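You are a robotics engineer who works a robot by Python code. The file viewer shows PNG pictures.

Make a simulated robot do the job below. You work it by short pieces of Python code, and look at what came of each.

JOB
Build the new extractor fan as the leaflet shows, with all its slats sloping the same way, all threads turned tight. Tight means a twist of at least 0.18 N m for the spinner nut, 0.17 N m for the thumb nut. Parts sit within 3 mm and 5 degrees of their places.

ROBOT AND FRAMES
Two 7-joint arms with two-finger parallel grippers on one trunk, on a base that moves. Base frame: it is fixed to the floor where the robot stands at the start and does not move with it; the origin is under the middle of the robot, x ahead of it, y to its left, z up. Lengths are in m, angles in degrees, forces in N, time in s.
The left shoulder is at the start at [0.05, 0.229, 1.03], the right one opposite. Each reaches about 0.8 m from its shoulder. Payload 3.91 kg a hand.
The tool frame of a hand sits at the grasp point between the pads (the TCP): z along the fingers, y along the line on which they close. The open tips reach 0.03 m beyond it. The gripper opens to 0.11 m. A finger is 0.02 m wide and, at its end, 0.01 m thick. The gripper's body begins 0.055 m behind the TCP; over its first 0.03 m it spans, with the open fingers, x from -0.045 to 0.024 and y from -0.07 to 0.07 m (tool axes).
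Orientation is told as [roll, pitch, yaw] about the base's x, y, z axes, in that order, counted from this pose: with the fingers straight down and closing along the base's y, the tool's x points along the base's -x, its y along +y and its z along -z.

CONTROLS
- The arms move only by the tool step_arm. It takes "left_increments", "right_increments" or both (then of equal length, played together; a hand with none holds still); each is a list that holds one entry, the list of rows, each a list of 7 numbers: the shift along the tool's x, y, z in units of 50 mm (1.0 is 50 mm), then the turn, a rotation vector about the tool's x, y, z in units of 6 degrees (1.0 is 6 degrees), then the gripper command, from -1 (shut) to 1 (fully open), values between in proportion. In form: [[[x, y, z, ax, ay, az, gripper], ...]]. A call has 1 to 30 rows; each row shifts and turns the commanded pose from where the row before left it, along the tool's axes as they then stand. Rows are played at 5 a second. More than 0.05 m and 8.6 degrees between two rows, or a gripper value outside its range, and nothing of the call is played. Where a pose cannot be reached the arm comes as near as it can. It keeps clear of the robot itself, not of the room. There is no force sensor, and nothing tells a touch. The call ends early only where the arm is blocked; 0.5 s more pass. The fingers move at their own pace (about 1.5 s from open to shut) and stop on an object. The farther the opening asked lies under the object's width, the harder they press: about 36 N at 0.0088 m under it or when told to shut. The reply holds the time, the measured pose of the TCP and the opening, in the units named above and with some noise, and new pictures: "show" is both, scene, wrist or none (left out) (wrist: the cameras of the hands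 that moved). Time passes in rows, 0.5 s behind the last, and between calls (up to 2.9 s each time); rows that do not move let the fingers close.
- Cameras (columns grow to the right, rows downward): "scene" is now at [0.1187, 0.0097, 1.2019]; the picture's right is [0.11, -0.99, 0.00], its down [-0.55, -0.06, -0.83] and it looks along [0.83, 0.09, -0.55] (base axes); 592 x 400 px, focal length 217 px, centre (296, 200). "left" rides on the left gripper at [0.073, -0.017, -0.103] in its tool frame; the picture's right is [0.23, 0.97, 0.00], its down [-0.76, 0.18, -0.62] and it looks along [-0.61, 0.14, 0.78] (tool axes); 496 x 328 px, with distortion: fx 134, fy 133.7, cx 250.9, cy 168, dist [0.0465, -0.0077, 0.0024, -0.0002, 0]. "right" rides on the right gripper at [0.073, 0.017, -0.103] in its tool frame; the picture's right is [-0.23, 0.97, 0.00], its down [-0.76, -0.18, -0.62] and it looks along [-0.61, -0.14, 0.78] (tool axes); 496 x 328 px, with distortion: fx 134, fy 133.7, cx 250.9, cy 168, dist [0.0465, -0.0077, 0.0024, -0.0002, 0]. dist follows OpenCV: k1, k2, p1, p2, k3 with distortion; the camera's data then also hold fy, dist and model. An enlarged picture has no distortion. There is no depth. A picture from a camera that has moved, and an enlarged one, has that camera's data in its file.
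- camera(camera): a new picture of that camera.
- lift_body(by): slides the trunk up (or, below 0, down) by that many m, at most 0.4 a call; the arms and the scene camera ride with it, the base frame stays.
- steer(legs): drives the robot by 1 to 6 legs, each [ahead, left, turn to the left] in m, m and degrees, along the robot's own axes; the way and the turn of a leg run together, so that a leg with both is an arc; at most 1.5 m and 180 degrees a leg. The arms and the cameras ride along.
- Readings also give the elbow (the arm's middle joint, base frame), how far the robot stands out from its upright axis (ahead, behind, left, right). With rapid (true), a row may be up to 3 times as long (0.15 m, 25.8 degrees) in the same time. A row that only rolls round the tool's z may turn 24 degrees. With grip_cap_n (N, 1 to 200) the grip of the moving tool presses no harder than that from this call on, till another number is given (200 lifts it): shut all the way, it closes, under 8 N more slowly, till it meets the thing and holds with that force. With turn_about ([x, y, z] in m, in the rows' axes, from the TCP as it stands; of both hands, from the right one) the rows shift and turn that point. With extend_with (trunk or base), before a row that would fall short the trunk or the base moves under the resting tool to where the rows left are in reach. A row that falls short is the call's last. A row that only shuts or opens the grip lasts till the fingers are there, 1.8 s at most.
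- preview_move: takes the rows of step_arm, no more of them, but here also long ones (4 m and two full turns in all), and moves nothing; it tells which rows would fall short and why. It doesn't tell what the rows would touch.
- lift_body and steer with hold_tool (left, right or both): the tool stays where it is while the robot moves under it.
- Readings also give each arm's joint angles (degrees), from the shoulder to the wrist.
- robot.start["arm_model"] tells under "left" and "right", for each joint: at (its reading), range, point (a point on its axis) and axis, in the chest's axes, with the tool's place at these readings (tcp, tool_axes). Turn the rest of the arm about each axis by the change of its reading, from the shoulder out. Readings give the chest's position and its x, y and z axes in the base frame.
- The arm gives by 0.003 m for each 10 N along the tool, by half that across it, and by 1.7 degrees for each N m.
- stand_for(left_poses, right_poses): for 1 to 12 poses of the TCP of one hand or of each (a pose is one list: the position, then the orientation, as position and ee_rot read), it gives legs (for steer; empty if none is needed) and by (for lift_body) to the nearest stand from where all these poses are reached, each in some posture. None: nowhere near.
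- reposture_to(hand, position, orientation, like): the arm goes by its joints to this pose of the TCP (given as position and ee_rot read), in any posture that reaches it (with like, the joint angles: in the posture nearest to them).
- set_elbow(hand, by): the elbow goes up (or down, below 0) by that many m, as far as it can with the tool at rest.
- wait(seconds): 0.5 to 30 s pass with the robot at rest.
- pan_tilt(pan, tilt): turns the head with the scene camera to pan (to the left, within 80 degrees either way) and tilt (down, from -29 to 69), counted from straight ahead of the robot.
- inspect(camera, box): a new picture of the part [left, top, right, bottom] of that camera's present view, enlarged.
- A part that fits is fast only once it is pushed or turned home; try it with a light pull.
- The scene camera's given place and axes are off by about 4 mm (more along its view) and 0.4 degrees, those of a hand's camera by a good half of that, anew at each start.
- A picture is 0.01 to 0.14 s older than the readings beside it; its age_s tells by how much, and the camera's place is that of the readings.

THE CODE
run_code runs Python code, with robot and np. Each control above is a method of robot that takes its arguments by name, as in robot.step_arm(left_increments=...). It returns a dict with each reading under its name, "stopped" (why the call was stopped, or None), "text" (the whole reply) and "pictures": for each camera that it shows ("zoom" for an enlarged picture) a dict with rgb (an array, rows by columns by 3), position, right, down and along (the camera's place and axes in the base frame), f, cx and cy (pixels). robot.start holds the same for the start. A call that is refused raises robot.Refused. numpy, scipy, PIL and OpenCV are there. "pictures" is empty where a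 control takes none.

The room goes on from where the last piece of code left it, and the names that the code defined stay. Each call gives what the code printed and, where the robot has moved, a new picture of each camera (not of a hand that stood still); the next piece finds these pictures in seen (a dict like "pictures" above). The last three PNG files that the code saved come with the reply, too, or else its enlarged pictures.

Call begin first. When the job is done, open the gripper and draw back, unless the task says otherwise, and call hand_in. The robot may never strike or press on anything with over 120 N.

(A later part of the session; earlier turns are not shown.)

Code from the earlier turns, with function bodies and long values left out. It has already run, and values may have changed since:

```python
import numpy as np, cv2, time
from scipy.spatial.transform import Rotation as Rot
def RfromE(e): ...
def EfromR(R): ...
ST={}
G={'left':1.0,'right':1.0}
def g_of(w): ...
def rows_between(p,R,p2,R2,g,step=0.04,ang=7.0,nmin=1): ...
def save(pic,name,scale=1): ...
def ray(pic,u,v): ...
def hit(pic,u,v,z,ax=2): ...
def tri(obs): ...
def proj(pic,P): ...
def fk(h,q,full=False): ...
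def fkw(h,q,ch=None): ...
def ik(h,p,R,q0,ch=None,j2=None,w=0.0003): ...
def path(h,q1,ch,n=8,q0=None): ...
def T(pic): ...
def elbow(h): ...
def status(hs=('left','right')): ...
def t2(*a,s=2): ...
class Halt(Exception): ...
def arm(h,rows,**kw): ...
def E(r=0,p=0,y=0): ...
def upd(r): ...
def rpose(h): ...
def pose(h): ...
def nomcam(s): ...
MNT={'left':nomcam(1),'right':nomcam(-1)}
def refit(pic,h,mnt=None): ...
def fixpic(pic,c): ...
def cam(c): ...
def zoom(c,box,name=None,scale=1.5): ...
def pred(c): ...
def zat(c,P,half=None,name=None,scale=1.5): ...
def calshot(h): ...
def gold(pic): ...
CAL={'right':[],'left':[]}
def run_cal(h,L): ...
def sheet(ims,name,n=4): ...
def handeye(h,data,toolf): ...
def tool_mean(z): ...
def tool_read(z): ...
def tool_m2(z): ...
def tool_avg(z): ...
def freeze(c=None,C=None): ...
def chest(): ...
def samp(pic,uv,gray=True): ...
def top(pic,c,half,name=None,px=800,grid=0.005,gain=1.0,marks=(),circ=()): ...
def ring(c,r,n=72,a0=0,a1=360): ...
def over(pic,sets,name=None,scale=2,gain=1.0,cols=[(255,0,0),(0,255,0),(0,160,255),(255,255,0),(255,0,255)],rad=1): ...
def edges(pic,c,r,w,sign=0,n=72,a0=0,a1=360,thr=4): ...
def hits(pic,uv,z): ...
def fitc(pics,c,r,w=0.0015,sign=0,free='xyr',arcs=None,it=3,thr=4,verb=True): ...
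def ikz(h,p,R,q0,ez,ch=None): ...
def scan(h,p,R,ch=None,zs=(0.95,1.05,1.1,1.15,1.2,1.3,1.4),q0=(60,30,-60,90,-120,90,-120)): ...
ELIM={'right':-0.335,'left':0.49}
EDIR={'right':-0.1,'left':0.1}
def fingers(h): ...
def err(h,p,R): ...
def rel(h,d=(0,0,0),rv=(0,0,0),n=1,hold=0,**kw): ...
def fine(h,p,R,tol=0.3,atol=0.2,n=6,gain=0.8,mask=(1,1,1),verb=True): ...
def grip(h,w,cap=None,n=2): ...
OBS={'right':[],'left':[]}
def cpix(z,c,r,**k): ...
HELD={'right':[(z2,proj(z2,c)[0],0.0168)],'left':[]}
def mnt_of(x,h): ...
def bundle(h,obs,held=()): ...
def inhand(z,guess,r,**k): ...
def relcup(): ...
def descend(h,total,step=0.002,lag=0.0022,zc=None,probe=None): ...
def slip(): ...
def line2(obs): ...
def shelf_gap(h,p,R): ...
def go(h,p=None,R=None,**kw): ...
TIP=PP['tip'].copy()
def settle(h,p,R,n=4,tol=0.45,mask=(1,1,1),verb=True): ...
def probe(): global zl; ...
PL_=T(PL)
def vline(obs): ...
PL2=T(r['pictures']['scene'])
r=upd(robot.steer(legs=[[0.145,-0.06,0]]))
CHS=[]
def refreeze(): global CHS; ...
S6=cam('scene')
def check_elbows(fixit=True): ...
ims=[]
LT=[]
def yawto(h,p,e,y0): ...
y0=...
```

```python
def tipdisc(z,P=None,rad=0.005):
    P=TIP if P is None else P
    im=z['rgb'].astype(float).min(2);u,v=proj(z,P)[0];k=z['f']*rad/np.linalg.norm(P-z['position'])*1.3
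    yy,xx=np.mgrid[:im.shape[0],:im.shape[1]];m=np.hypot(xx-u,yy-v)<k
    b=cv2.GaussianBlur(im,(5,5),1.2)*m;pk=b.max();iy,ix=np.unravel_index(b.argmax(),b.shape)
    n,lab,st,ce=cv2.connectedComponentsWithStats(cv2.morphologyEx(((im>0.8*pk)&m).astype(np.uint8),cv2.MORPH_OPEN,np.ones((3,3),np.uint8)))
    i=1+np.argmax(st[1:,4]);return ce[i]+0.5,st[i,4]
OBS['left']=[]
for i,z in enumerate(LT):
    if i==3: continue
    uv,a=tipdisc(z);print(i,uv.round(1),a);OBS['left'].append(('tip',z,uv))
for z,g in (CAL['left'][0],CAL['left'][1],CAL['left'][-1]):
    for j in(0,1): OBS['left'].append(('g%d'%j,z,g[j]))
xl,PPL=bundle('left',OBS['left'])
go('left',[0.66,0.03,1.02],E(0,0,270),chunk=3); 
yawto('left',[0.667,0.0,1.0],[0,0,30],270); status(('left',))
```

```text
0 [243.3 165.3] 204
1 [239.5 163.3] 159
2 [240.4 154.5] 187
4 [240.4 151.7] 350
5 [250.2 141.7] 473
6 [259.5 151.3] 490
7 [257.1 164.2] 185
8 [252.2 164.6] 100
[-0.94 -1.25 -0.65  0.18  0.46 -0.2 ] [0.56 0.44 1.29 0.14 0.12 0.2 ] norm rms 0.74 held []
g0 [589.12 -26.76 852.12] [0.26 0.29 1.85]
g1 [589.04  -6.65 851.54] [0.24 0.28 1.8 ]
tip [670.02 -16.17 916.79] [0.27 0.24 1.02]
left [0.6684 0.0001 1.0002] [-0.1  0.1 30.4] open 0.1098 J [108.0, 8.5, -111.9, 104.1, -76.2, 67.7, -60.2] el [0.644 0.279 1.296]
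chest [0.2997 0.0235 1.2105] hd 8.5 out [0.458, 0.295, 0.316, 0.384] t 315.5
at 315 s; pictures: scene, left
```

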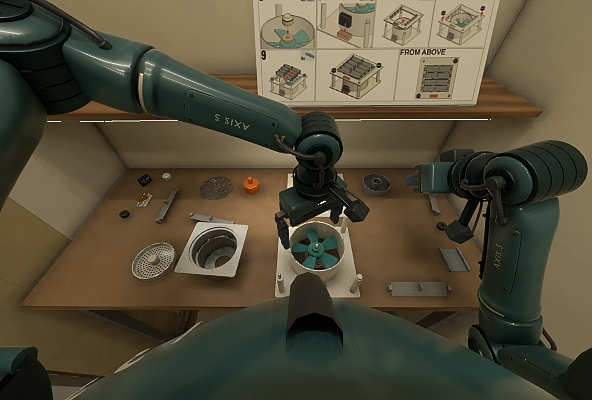

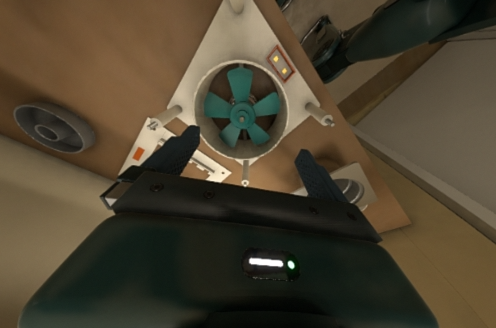

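```python
MNT['left']=mnt_of(xl,'left'); TIPL=PPL['tip'].copy()
go('left',[0.70,0.12,1.01],E(0,-15,20),chunk=3)
r=upd(robot.set_elbow(hand='left',by=-0.25)); status(('left',))
go('left',[0.73,0.30,1.0],E(0,-15,20),chunk=2); status(('left',))
go('left',[0.76,0.44,0.97],E(0,-15,20),chunk=1); upd(robot.wait(seconds=0.5)); status(('left',))
W0=cam('left'); save(W0,'a.png',2)
```

```text
left [0.7018 0.12   1.012 ] [  0.1 -14.9  20. ] open 0.1098 J [62.1, 27.3, -63.7, 119.7, -122.5, 115.0, -83.1] el [0.604 0.378 1.087]
chest [0.2997 0.0235 1.212 ] hd 8.5 out [0.458, 0.295, 0.422, 0.384] t 319.9
left [0.728  0.3017 0.9974] [  0.2 -14.9  19.9] open 0.1098 J [110.4, 61.3, -120.1, 121.0, -103.1, 72.1, -98.8] el [0.508 0.518 1.26 ]
chest [0.2997 0.0235 1.2112] hd 8.5 out [0.466, 0.295, 0.562, 0.384] t 324.8
left [0.7608 0.4394 0.9718] [ -0.2 -15.3  20. ] open 0.1098 J [125.4, 68.7, -144.3, 104.4, -96.0, 57.4, -125.5] el [0.46  0.537 1.269]
chest [0.2997 0.0235 1.211 ] hd 8.5 out [0.499, 0.295, 0.583, 0.384] t 332.6
at 333 s; pictures: scene, left, a.png
```

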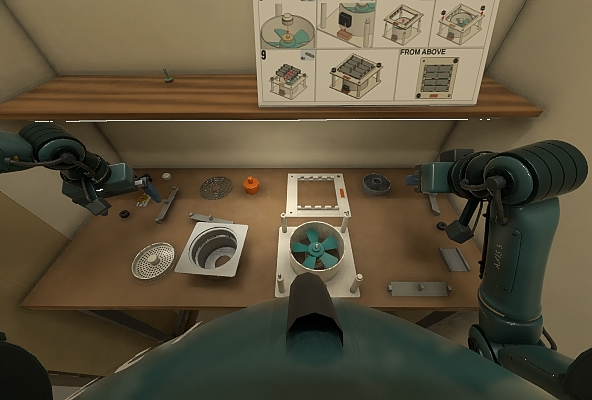

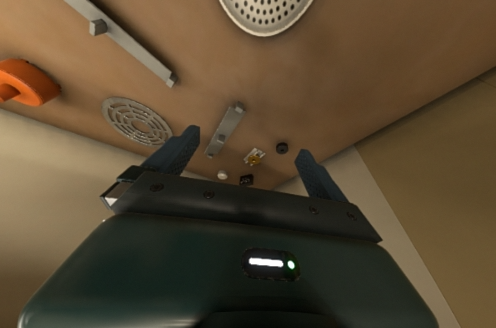

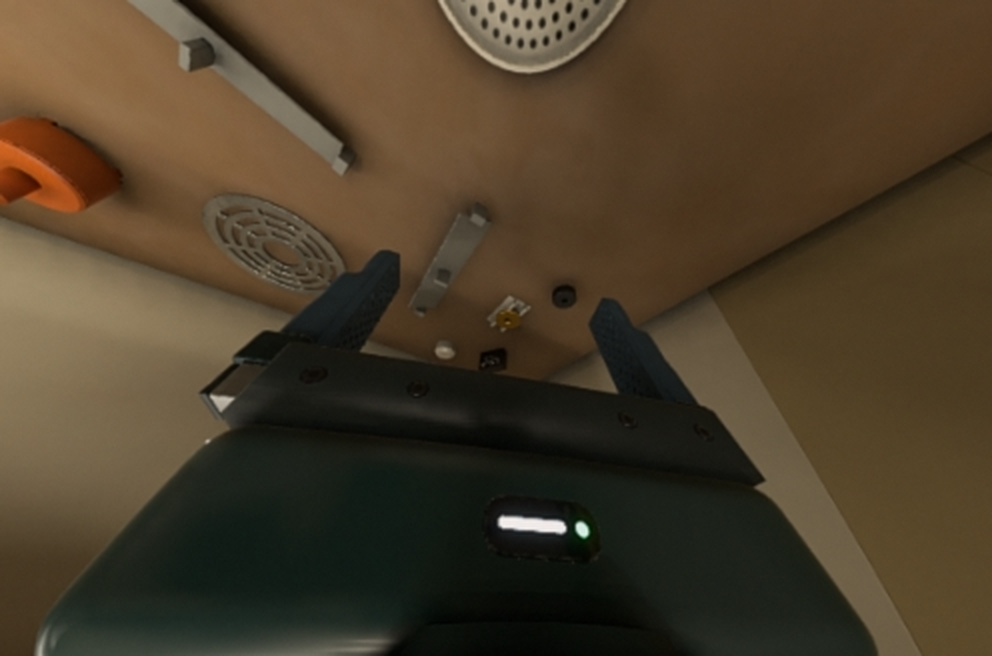

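```python
WA=hit(W0,508/2,320/2,0.86); print(WA)
VW=[zat('left',WA)]
go('left',[0.79,0.47,0.93],E(0,-15,20),w=0.05,chunk=1,step=0.015); upd(robot.wait(seconds=0.5)); status(('left',))
VW.append(zat('left',WA))
VW.append(zat('scene',WA))
sheet([over(z,[],scale=1.8,gain=1.6) for z in VW[:2]],'a.png',2); over(VW[2],[],'b.png',scale=1.5,gain=1.5)
```

```text
[0.8699 0.5101 0.86  ]
left [0.791 0.47  0.93 ] [  0.  -15.   19.9] open 0.0496 J [115.6, 63.6, -142.9, 91.9, -91.0, 49.6, -132.8] el [0.491 0.526 1.255]
chest [0.2997 0.0235 1.2078] hd 8.5 out [0.523, 0.295, 0.568, 0.384] t 338.4
at 338 s; pictures: scene, left, a.png, b.png
```

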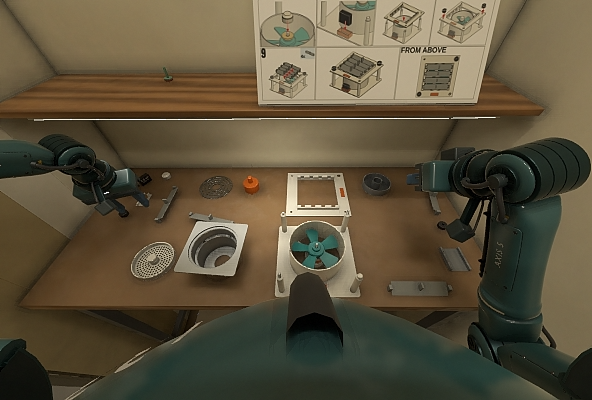

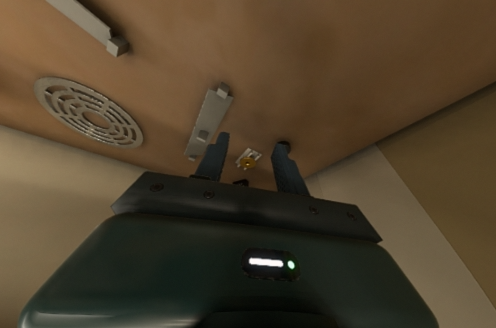

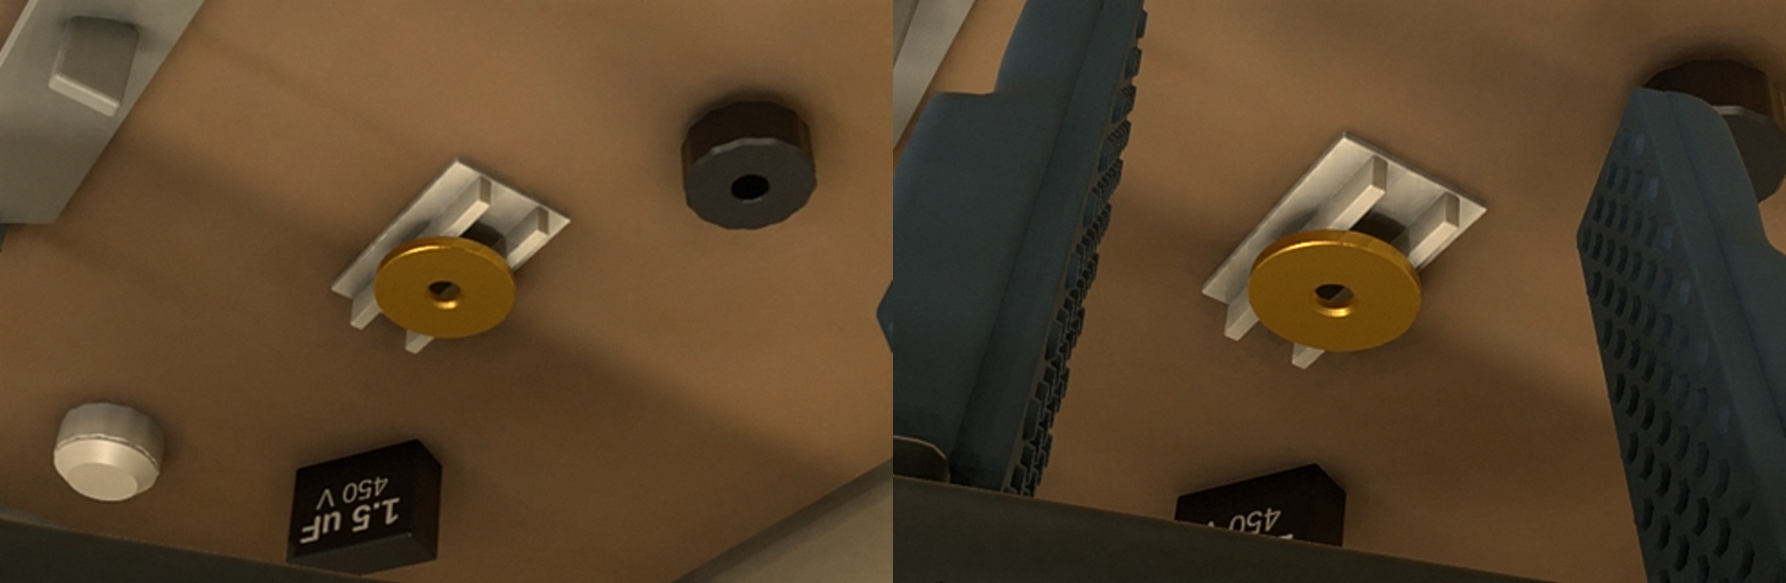

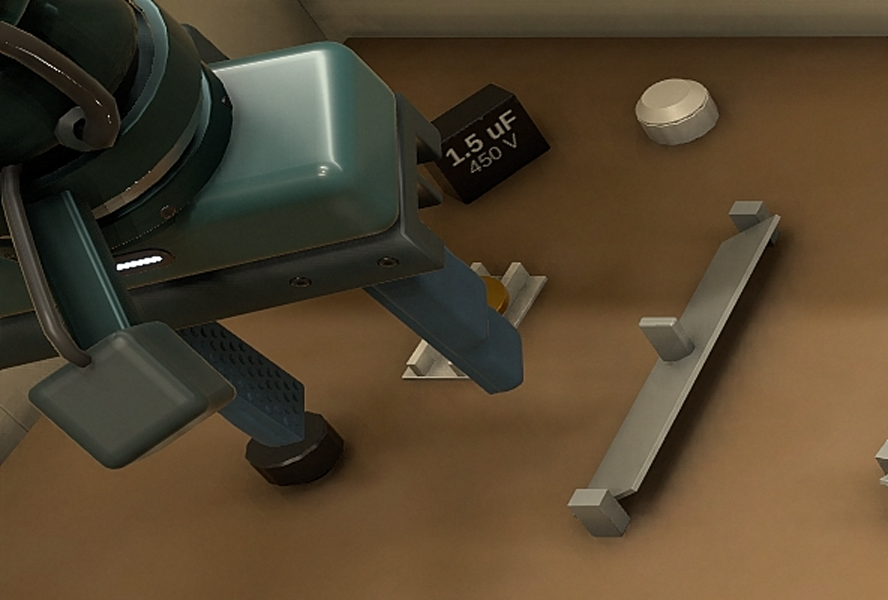

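```python
a,b=VW[0],VW[1]
def P2(z,u,v,s=1.8,off=0): return (z,(u-off)/s,v/s)
def vheight(z,ub,vb,ut,vt,z0):
    B=hit(z,ub,vb,z0);o,d=ray(z,ut,vt);t=((B-o)[:2]@d[:2])/(d[:2]@d[:2]);return B,(o+t*d)[2]
for n,(p,q) in dict(c1=((458,159),(1345,132)),c2=((571,219),(1487,209)),c3=((332,289),(1202,293))).items():
    print(n,tri([P2(a,*p),P2(b,*q,off=893)]),hit(a,p[0]/1.8,p[1]/1.8,0.85),hit(b,(q[0]-893)/1.8,q[1]/1.8,0.85))
print('rail',vheight(b,(1377-893)/1.8,155/1.8,(1373-893)/1.8,186/1.8,0.850))
print('hole',tri([P2(a,445,294),P2(b,1334,298,off=893)]))
for zz in(0.857,0.859,0.861):
    for z in(a,b): fitc([z],hit(z,*(np.array([445,293])/1.8 if z is a else np.array([1335-893,297])/1.8),zz),0.0145,w=0.001,sign=0,arcs=[(-100,140)])
print('nutL',hit(a,749/1.8,186/1.8,0.863),'spinner',hit(a,108/1.8,477/1.8,0.863))
print('cap bottom',hit(a,297/1.8,468/1.8,0.849),hit(a,418/1.8,439/1.8,0.849),hit(a,442/1.8,466/1.8,0.849),vheight(a,418/1.8,439/1.8,410/1.8,536/1.8,0.849))
print('tabL',hit(a,85/1.8,95/1.8,0.878))
```

```text
c1 (array([0.8402, 0.4922, 0.8568]), [0.21, 0.21]) [0.8456 0.4957 0.85  ] [0.8464 0.4956 0.85  ]
c2 (array([0.8287, 0.5103, 0.8708]), [0.4, 0.4]) [0.8458 0.5236 0.85  ] [0.8472 0.5241 0.85  ]
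c3 (array([0.8858, 0.492 , 0.8584]), [0.38, 0.38]) [0.8944 0.496  0.85  ] [0.8961 0.4963 0.85  ]
rail (array([0.8476, 0.5024, 0.85  ]), np.float64(0.8568366886336813))
hole (array([0.8612, 0.5045, 0.8695]), [0.15, 0.15])
circle mm [873.82 512.   857.    14.79] n [72] mad 0.115
circle mm [875.33 512.24 857.    15.  ] n [72] mad 0.08
circle mm [871.8  510.73 859.    14.64] n [72] mad 0.102
circle mm [873.16 511.05 859.    14.8 ] n [72] mad 0.09
circle mm [869.75 509.47 861.    14.49] n [72] mad 0.1
circle mm [870.94 509.86 861.    14.63] n [72] mad 0.087
nutL [0.8085 0.5353 0.863 ] spinner [0.9767 0.4815 0.863 ]
cap bottom [0.9631 0.5259 0.849 ] [0.9323 0.5433 0.849 ] [0.9387 0.5549 0.849 ] (array([0.9323, 0.5433, 0.849 ]), np.float64(0.8770216072741002))
tabL [0.8468 0.4239 0.878 ]
at 338 s; pictures: none, as the robot has not moved
```

```python
WA=np.array([0.8714,0.5103,0.8598]); Rw=E(0,-20,6)
def tcp_for(P,R,tz,tx=0.0): return np.array(P)-R@np.array([tx,0,tz])
pw=tcp_for(WA-[0,0,0.0015],Rw,0.0255); print(pw,shelf_gap('left',pw,Rw),shelf_gap('left',pw-Rw[:,2]*0.02,Rw))
go('left',pw-Rw[:,2]*0.03-[0.01,0,0],Rw,w=0.044,chunk=1,step=0.015); status(('left',))
go('left',pw-Rw[:,2]*0.015,Rw,chunk=1,step=0.01); settle('left',pw-Rw[:,2]*0.015,Rw); status(('left',))
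z=zat('left',WA); c,rw=fitc([z],WA,0.0147,w=0.0012); print(hit(z,*proj(z,c)[0],0.8598))
over(z,[ring(c,rw),fingers('left')],'a.png',scale=2,gain=1.6); zat('scene',WA,name='b.png')
```

```text
[0.8627 0.5094 0.8823] 0.020598030740965702 0.008977320423495923
left [0.8405 0.5068 0.9099] [  0.1 -20.    6.1] open 0.0438 J [107.7, 58.1, -143.2, 75.4, -75.4, 37.4, -162.7] el [0.521 0.511 1.249]
chest [0.2997 0.0235 1.2091] hd 8.5 out [0.564, 0.295, 0.554, 0.384] t 344.8
settle 3 [-0.29  0.01 -0.44] [-0.03 -0.03 -0.1 ]
left [0.8579 0.5088 0.8968] [  0.  -20.    6.1] open 0.0438 J [95.1, 58.3, -126.5, 68.6, -80.2, 42.0, -164.8] el [0.529 0.509 1.213]
chest [0.2997 0.0235 1.2102] hd 8.5 out [0.582, 0.295, 0.551, 0.384] t 349.6
circle mm [871.61 508.38 859.8   14.72] n [72] mad 0.101
[0.8716 0.5084 0.8598]
at 350 s; pictures: scene, left, a.png, b.png
```

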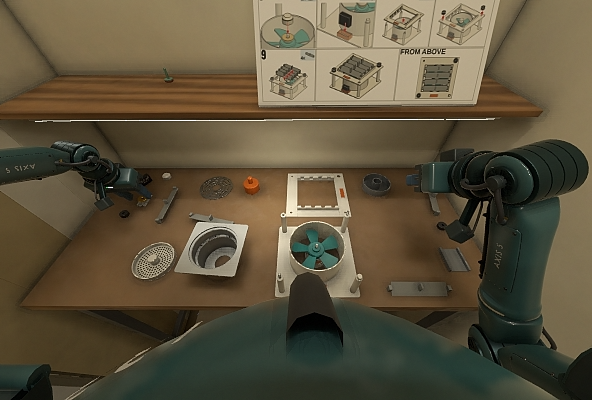

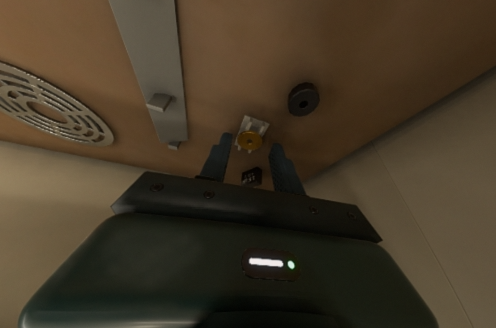

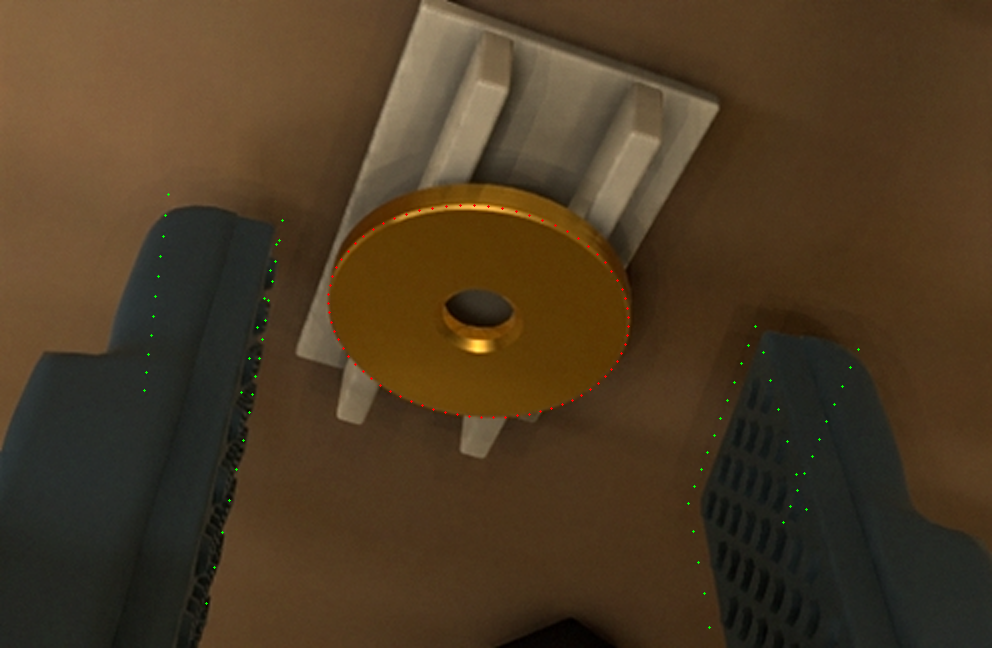

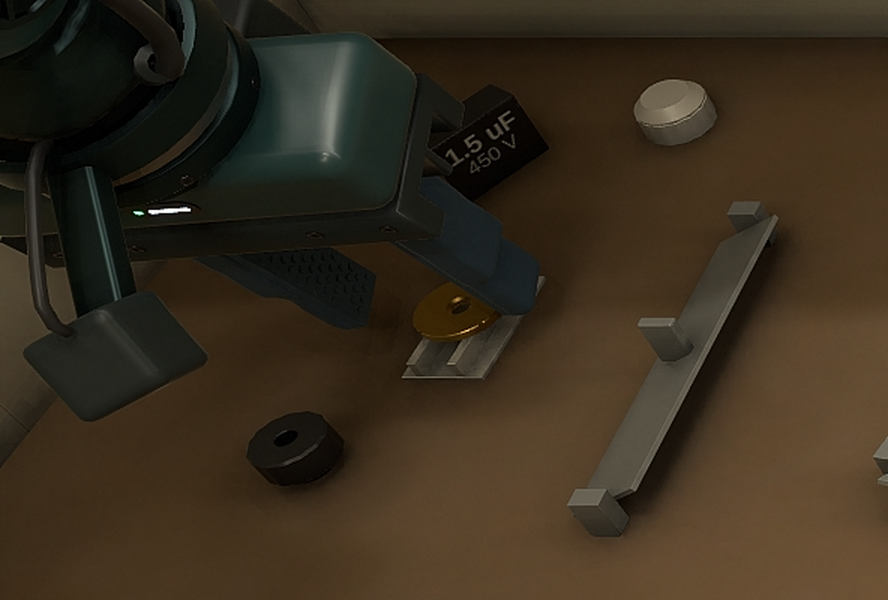

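```python
WA=np.array([0.8716,0.5084,0.8598]); pw=tcp_for(WA-[0,0,0.0015],Rw,0.025)
go('left',pw,Rw,chunk=4,step=0.005); settle('left',pw,Rw); status(('left',))
z=zat('left',WA); c,rw=fitc([z],WA,0.0147,w=0.0012); p,R=pose('left'); print(R.T@(c-p)*1000)
grip('left',0,cap=15,n=4); pg,Rg=pose('left')
z1=zat('left',WA); c,rw=fitc([z1],WA,0.0147,w=0.0012); wh=Rg.T@(c-pg); print(wh*1000)
sheet([over(q,[ring(c,rw)],scale=1.8,gain=1.6) for q in(z,z1)],'a.png',2)
```

```text
settle 3 [ 0.11 -0.27 -0.16] [-0.26  0.03  0.27]
left [0.863  0.5078 0.882 ] [  0.3 -20.1   5.6] open 0.0438 J [91.0, 56.9, -123.5, 65.8, -80.5, 41.2, -165.9] el [0.531 0.506 1.2  ]
chest [0.2997 0.0235 1.2102] hd 8.5 out [0.587, 0.295, 0.547, 0.384] t 352.4
circle mm [872.23 509.28 859.8   14.64] n [72] mad 0.074
[-1.1881  0.4835 24.0209]
opening 0.0287
circle mm [872.75 509.82 859.8   14.66] n [72] mad 0.047
[-1.9318  0.806  24.6   ]
at 355 s; pictures: scene, left, a.png
```

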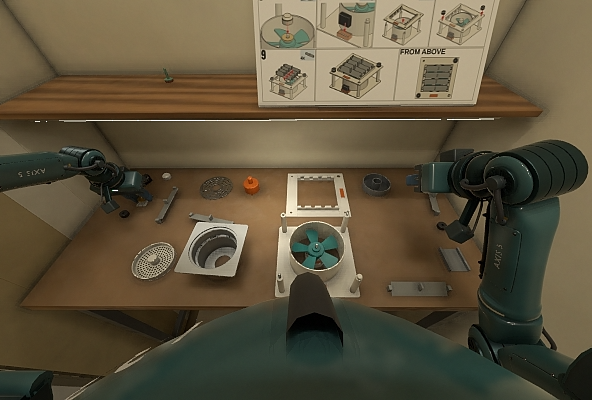

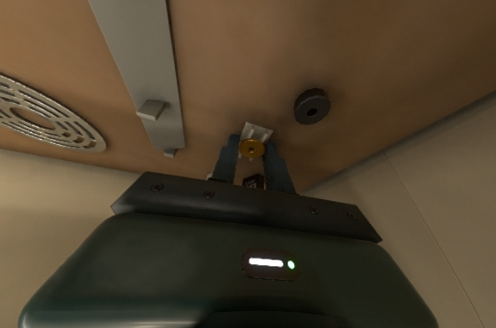

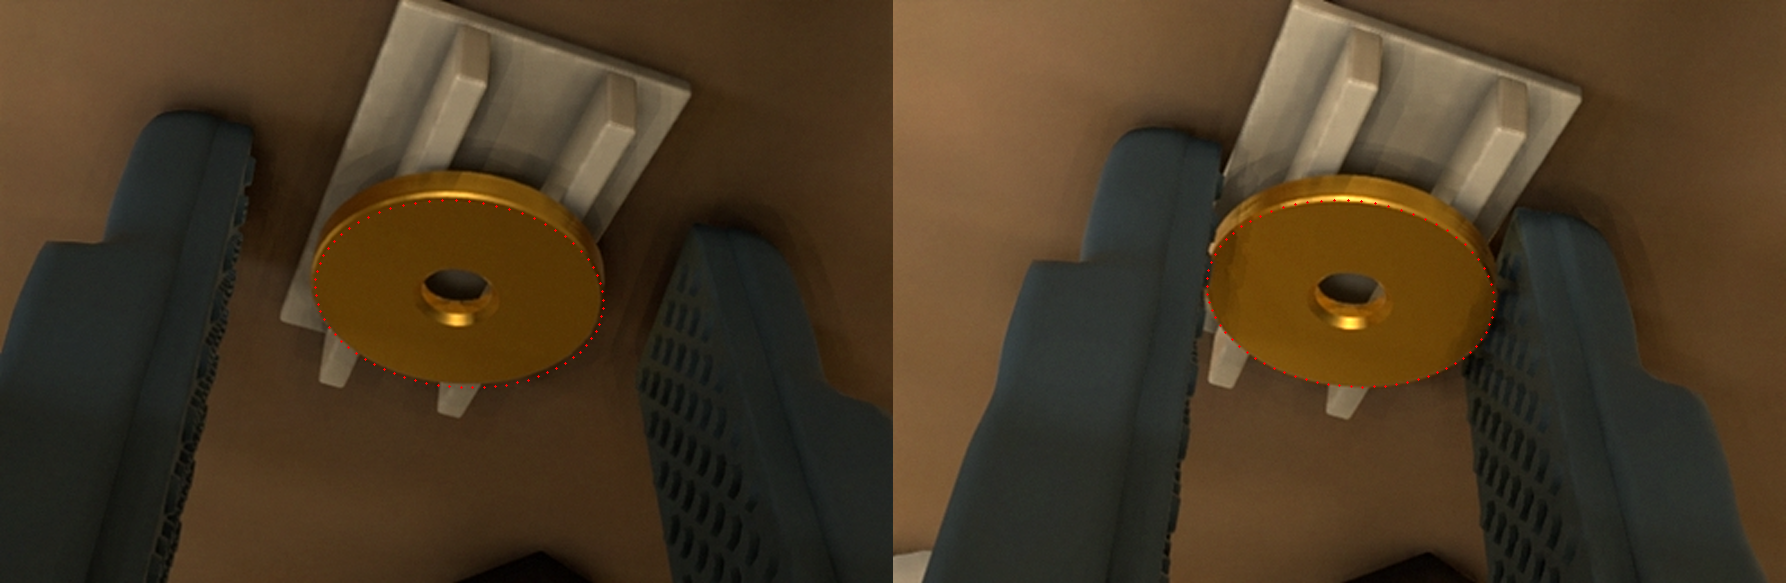

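```python
rel('left',[-0.002,0,0.008],n=3)
go('left',pw+[-0.025,-0.003,0.03],Rw,step=0.01,chunk=2)
go('left',[0.79,0.46,0.95],E(0,-20,15),step=0.015,chunk=2); status(('left',))
def heldpic(z,Rg):
    """the picture as if the tool stood at the origin, turned as Rg"""
    q=dict(z);q['tool']=(np.zeros(3),Rg);return refit(q,z['hand'])
def wcheck():
    p,R=pose('left');z=zat('left',p+R@wh);z['hand']='left';q=heldpic(z,Rg);c,r=fitc([q],Rg@wh,rw,w=0.0012);return Rg.T@c,z
wh2,z=wcheck(); print(wh2*1000); save(z,'a.png',1.5)
go('left',[0.75,0.33,1.01],E(0,-20,15),step=0.025,chunk=2); status(('left',))
go('left',[0.68,0.02,1.0],E(0,-20,10),step=0.025,chunk=4); status(('left',))
wh2,z=wcheck(); print(wh2*1000)
```

```text
left [0.7897 0.4583 0.9499] [  0.3 -20.1  15. ] open 0.0282 J [122.1, 65.5, -147.0, 98.4, -97.4, 47.3, -130.8] el [0.475 0.532 1.27 ]
chest [0.2997 0.0235 1.2083] hd 8.5 out [0.515, 0.295, 0.575, 0.384] t 363.6
circle mm [ 10.02   1.86 -22.42  14.63] n [69] mad 0.023
[-1.7982  0.7697 24.5509]
left [0.7509 0.3318 1.0098] [ -0.1 -19.6  15.1] open 0.0282 J [131.6, 56.8, -145.5, 118.6, -99.8, 56.7, -105.9] el [0.494 0.508 1.32 ]
chest [0.2997 0.0235 1.2103] hd 8.5 out [0.477, 0.295, 0.557, 0.384] t 368.6
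left [0.6768 0.0212 0.9999] [  0.1 -20.2   9.7] open 0.0282 J [108.3, 8.9, -112.3, 115.6, -100.5, 73.8, -62.2] el [0.644 0.281 1.302]
chest [0.2997 0.0235 1.211 ] hd 8.5 out [0.458, 0.295, 0.325, 0.384] t 373.1
circle mm [  9.97   1.82 -22.42  14.63] n [68] mad 0.026
[-1.7463  0.7371 24.5318]
at 373 s; pictures: scene, left, a.png
```

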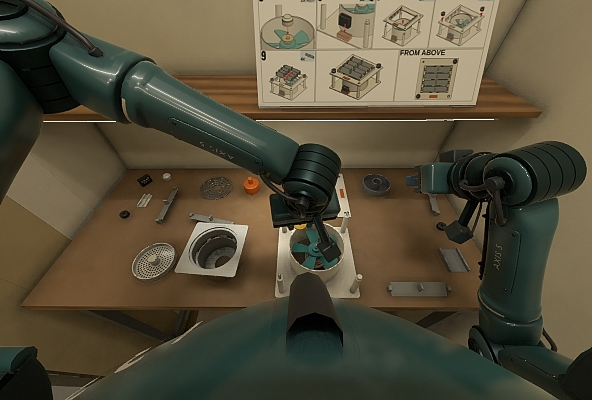

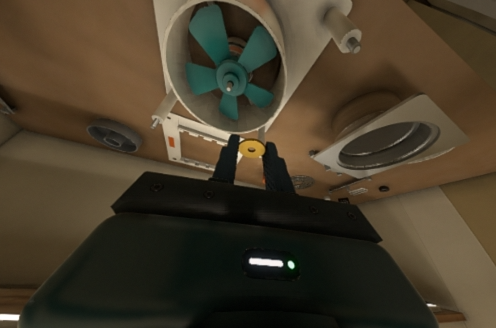

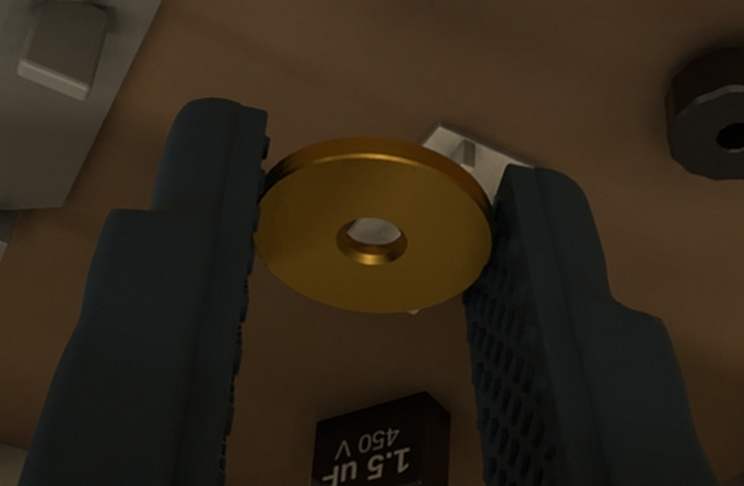

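```python
z['hand']='left'; HELD['left']=[(z,proj(heldpic(z,np.eye(3)),wh2)[0],wh2[2])]
Rw2=E(0,-20,10); NT=[]
for dz,yaw in((0.03,60),(0.03,-40),(0.022,10)):
    Rt=E(0,-20,yaw); pt=TIPL+[0,0,dz+0.012]-Rt@wh2
    go('left',pt,Rt,step=0.015,chunk=8)
    go('left',pt-[0,0,0.012],Rt,step=0.006); upd(robot.wait(seconds=0.5))
    q=zat('left',TIPL+[0,0,0.008]); NT.append(q); uv,a=tipdisc(q,TIPL,0.004); print(uv,a,hit(q,*uv,TIPL[2]))
    if yaw!=10: rel('left',[0,0,0.012])
sheet([over(q,[TIPL[None]],scale=1.2,gain=1.3) for q in NT],'a.png',3); status(('left',))
```

```text
[253.5969 130.4339] 227 [ 0.6692 -0.0169  0.9168]
[246.2022 131.6156] 225 [ 0.6693 -0.0166  0.9168]
[252.6384 125.9062] 224 [ 0.6688 -0.0167  0.9168]
left [ 0.6597 -0.0179  0.9601] [ -0.2 -20.2   9.9] open 0.0282 J [103.4, -0.1, -114.2, 110.7, -104.0, 73.0, -56.2] el [0.654 0.233 1.275]
chest [0.2997 0.0235 1.2097] hd 8.5 out [0.458, 0.295, 0.295, 0.384] t 388.0
at 388 s; pictures: scene, left, a.png
```

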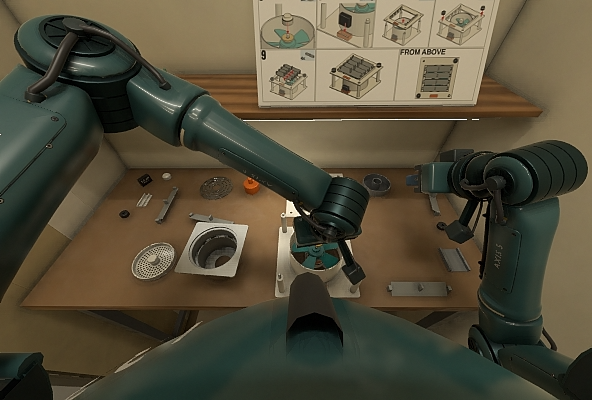

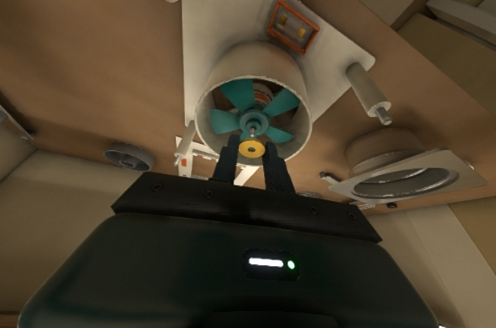

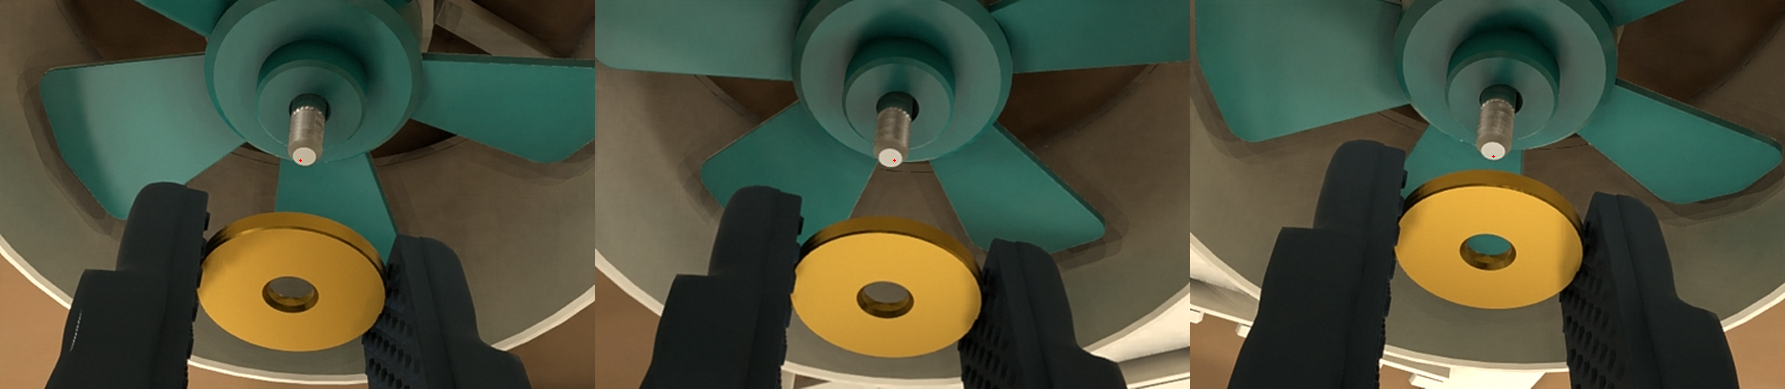

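```python
for q in NT: OBS['left'].append(('tip',q,tipdisc(q,TIPL,0.004)[0]))
xl,PPL=bundle('left',OBS['left'],HELD['left']); MNT['left']=mnt_of(xl,'left'); TIPL=PPL['tip'].copy()
z1=refit(z1,'left'); c,rw=fitc([z1],[0.8727,0.5093,0.8598+TIPL[2]-0.9168],0.0147,w=0.0012); wh=Rg.T@(c-pg); wh,_=wcheck(); print(wh*1000)
q=refit(NT[-1],'left'); tp=hit(q,*tipdisc(q,TIPL,0.004)[0],TIPL[2]); print(tp)
pt=tp+[0,0,0.0075]-Rw2@wh
go('left',pt,Rw2,step=0.005); settle('left',pt,Rw2)
p,R=pose('left'); z=zat('left',p+R@wh); over(z,[tp[None],ring(p+R@wh,0.0034,24),ring(tp-[0,0,0.0108],0.009,36)],'a.png',scale=2,gain=1.3)
```

```text
[-1.38 -1.34  1.07  0.28  0.33  0.19] [0.49 0.32 0.89 0.12 0.1  0.14] norm rms 0.89 held [0.9]
g0 [589.02 -26.44 850.35] [0.24 0.27 1.54]
g1 [589.07  -6.33 849.85] [0.23 0.27 1.49]
tip [669.7  -16.6  915.56] [0.19 0.17 0.63]
circle mm [873.22 509.5  858.56  14.57] n [70] mad 0.066
circle mm [ 10.32   1.45 -23.66  14.54] n [70] mad 0.028
[-1.6116  0.3357 25.8035]
[ 0.6693 -0.0169  0.9156]
settle 3 [-0.58  0.88 -0.59] [ 0.01  0.06 -0.27]
at 391 s; pictures: scene, left, a.png
```

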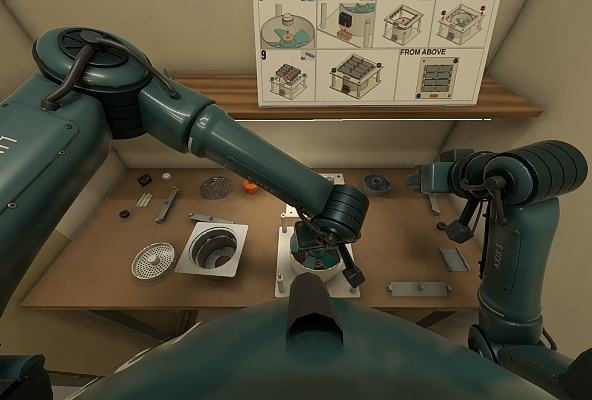

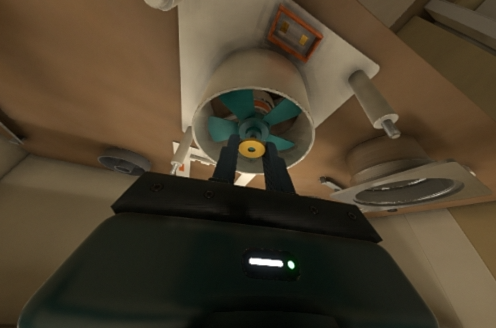

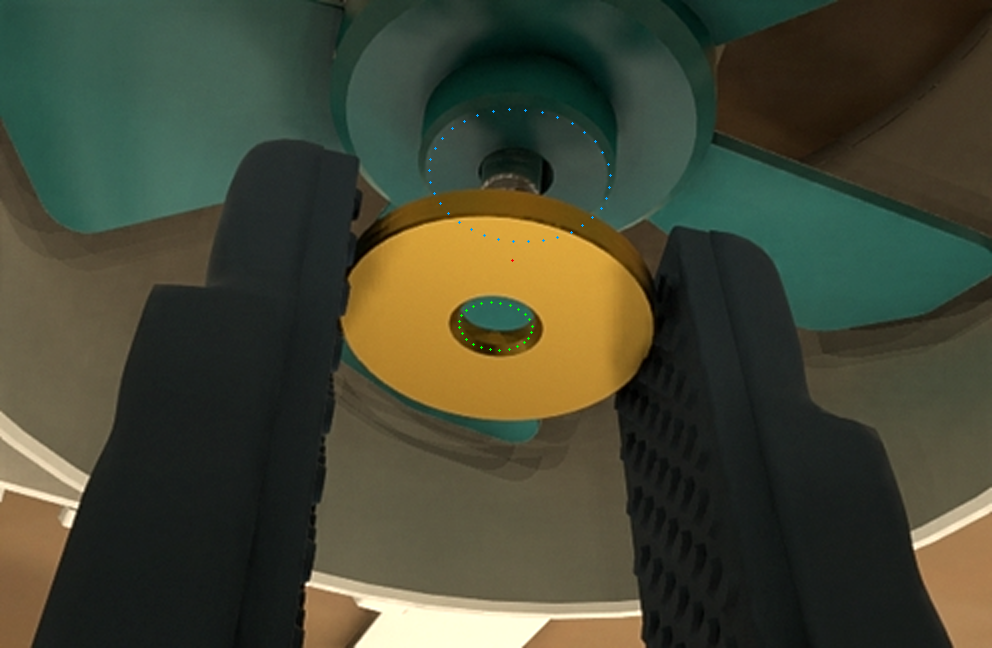

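```python
def probe():
    global zl
    p,R=pose('left');zl=zat('left',p+R@wh);zl['hand']='left';q=heldpic(zl,Rg);c,r=fitc([q],Rg@wh,rw,w=0.0015,verb=False);return ((Rg.T@c-wh)*1000).round(2),((p+R@wh-tp)*1000).round(1)
rel('left',[-0.0004,0.0006,-0.001],hold=1); print(probe())
zc=descend('left',0.009,step=0.0015,lag=0.002,zc=pt[2]-0.001,probe=probe)
over(zl,[tp[None]],'a.png',scale=2,gain=1.3)
```

```text
(array([-0.01,  0.03,  0.  ]), array([-0. ,  0.4,  6.7]))
cmd 944.3 [658.4 -18.5 945. ] [  0.1 -20.1  10.2] lag 0.7 0.0282 (array([-0.01,  0.03,  0.  ]), array([-0.8,  0.6,  5.8]))
cmd 942.8 [658.6 -18.3 943.1] [  0.  -20.   10.2] lag 0.4 0.0282 (array([-0.01,  0.03,  0.  ]), array([-0.6,  0.8,  3.9]))
cmd 941.3 [658.4 -18.3 941.3] [  0.1 -20.   10.2] lag 0.0 0.0282 (array([-0.01,  0.03,  0.  ]), array([-0.8,  0.8,  2. ]))
cmd 939.8 [658.7 -19.6 940.3] [  0.  -20.   10.2] lag 0.6 0.0282 (array([-0.01,  0.03,  0.  ]), array([-0.5, -0.5,  1.1]))
cmd 938.3 [659.1 -19.3 939.1] [  0.1 -20.2  10.3] lag 0.8 0.0282 (array([-0.04,  0.02,  0.02]), array([-0. , -0.1, -0.2]))
cmd 936.8 [658.9 -19.1 938.1] [  0.  -20.1  10.4] lag 1.3 0.0279 (array([ 0.81, -0.14, -0.3 ]), array([-0.3, -0. , -1.1]))
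at 395 s; pictures: scene, left, a.png
```

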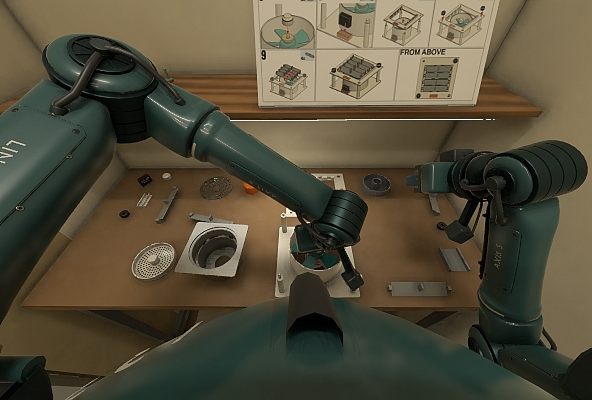

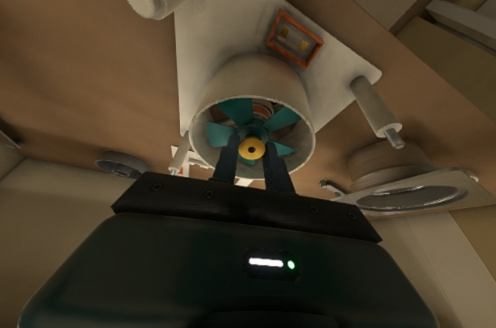

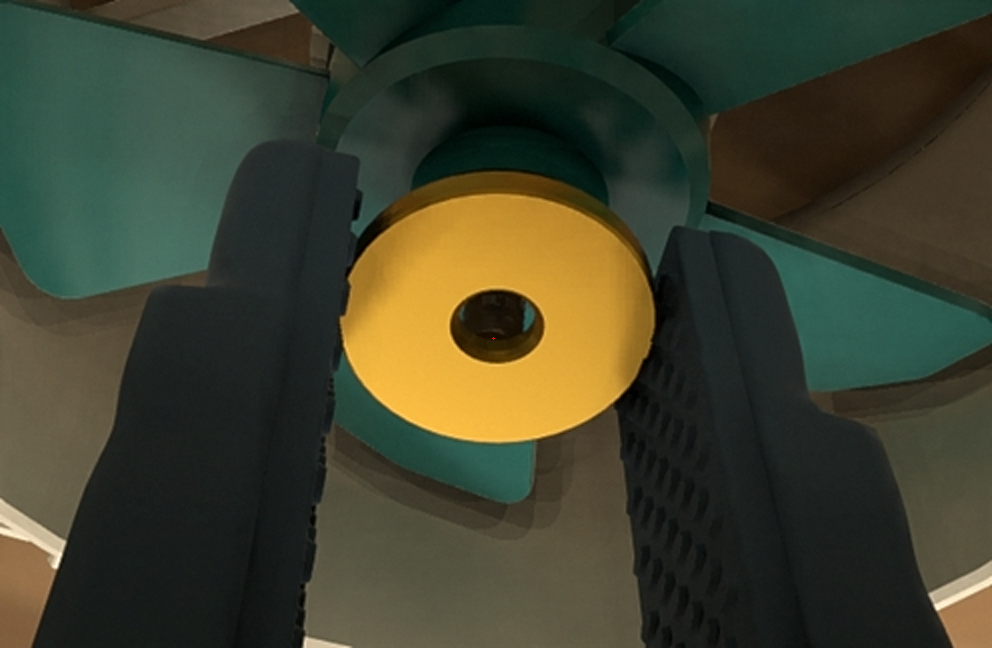

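```python
zcontact=zl
rel('left',[0,0,0.012],n=3,hold=1)
def fit_tilt(z,c0,r,tilt0,R_,w=0.002,sign=0,rfix=False):
    """circle held in the hand, free to pitch about the closing axis; c0 in tool frame"""
    best=None
    for t in np.arange(tilt0-14,tilt0+14.1,1.0):
        Rq=R_@Rot.from_euler('y',t,degrees=True).as_matrix(); q=heldpic(z,Rq)
        try:
            c,rr=fitc([q],Rq@c0,r,w=w,sign=sign,verb=False);e=edges(q,c,rr,0.0008,sign)
            m=np.mean(np.minimum(np.abs(np.linalg.norm(hits(q,e,c[2])[:,:2]-c[:2],axis=1)-rr),0.0004))*1000+0.004*(72-len(e))
        except Exception as ex: continue
        if best is None or m<best[0]: best=(m,t,Rq.T@c,rr,Rq)
    return best
p,R=pose('left');z=zat('left',p+R@wh);z['hand']='left'
cam_t=MNT['left'][0]; wn=cam_t+(wh-cam_t)*(1-0.0025/0.097)
b=fit_tilt(z,wn,0.0142,0,Rg); print(b[:4],EfromR(b[4]))
q=heldpic(z,b[4]); over(q,[ring(b[4]@b[2],b[3])],'a.png',scale=2,gain=1.3)
```

```text
(np.float64(0.1527503612507206), np.float64(14.0), array([ 0.0003, -0.    ,  0.0225]), np.float64(0.014234346183121752)) [-0.007  -6.1828  6.1751]
at 396 s; pictures: scene, left, a.png
```

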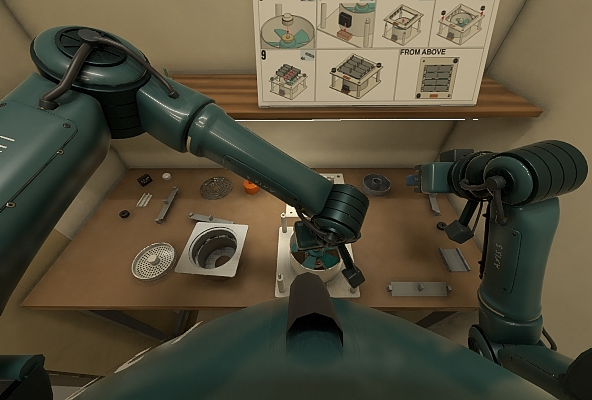

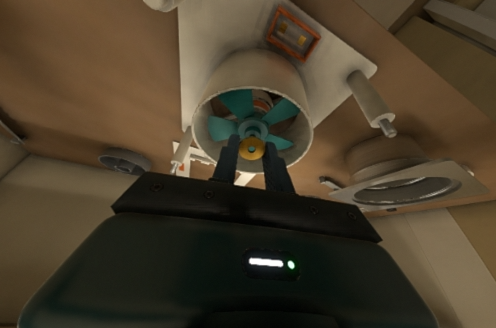

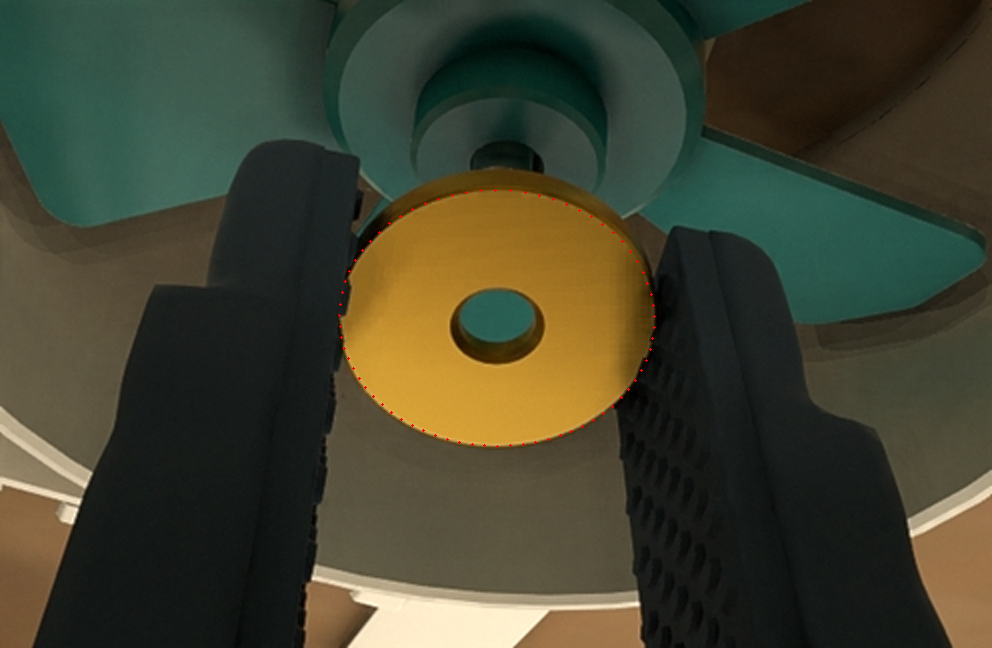

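```python
b=fit_tilt(z,wn,0.0142,16,Rg); print(b[:4],EfromR(b[4]))
Rl=E(0,EfromR(b[4])[1],55); wh=b[2]
go('left',tp+[0,0,0.022]-Rl@wh,Rl,step=0.01,chunk=8); upd(robot.wait(seconds=0.5)); status(('left',))
p,R=pose('left'); z=zat('left',p+R@wh-[0,0,0.008]);z['hand']='left'; s=zat('scene',tp+[0,0,0.01])
over(z,[ring(p+R@wh,0.0142),tp[None]],'a.png',scale=2,gain=1.3); over(s,[ring(p+R@wh,0.0142),tp[None]],'b.png',scale=2,gain=1.3)
```

```text
(np.float64(0.13934390980606903), np.float64(15.0), array([ 0.0003, -0.    ,  0.0225]), np.float64(0.014123343970105265)) [-0.007  -5.1828  6.175 ]
left [ 0.6684 -0.019   0.9605] [-0.2 -5.1 54.9] open 0.0278 J [97.5, 3.5, -108.5, 99.6, -88.2, 75.4, -30.2] el [0.659 0.249 1.246]
chest [0.2997 0.0235 1.2113] hd 8.5 out [0.458, 0.295, 0.295, 0.384] t 398.6
at 399 s; pictures: scene, left, a.png, b.png
```

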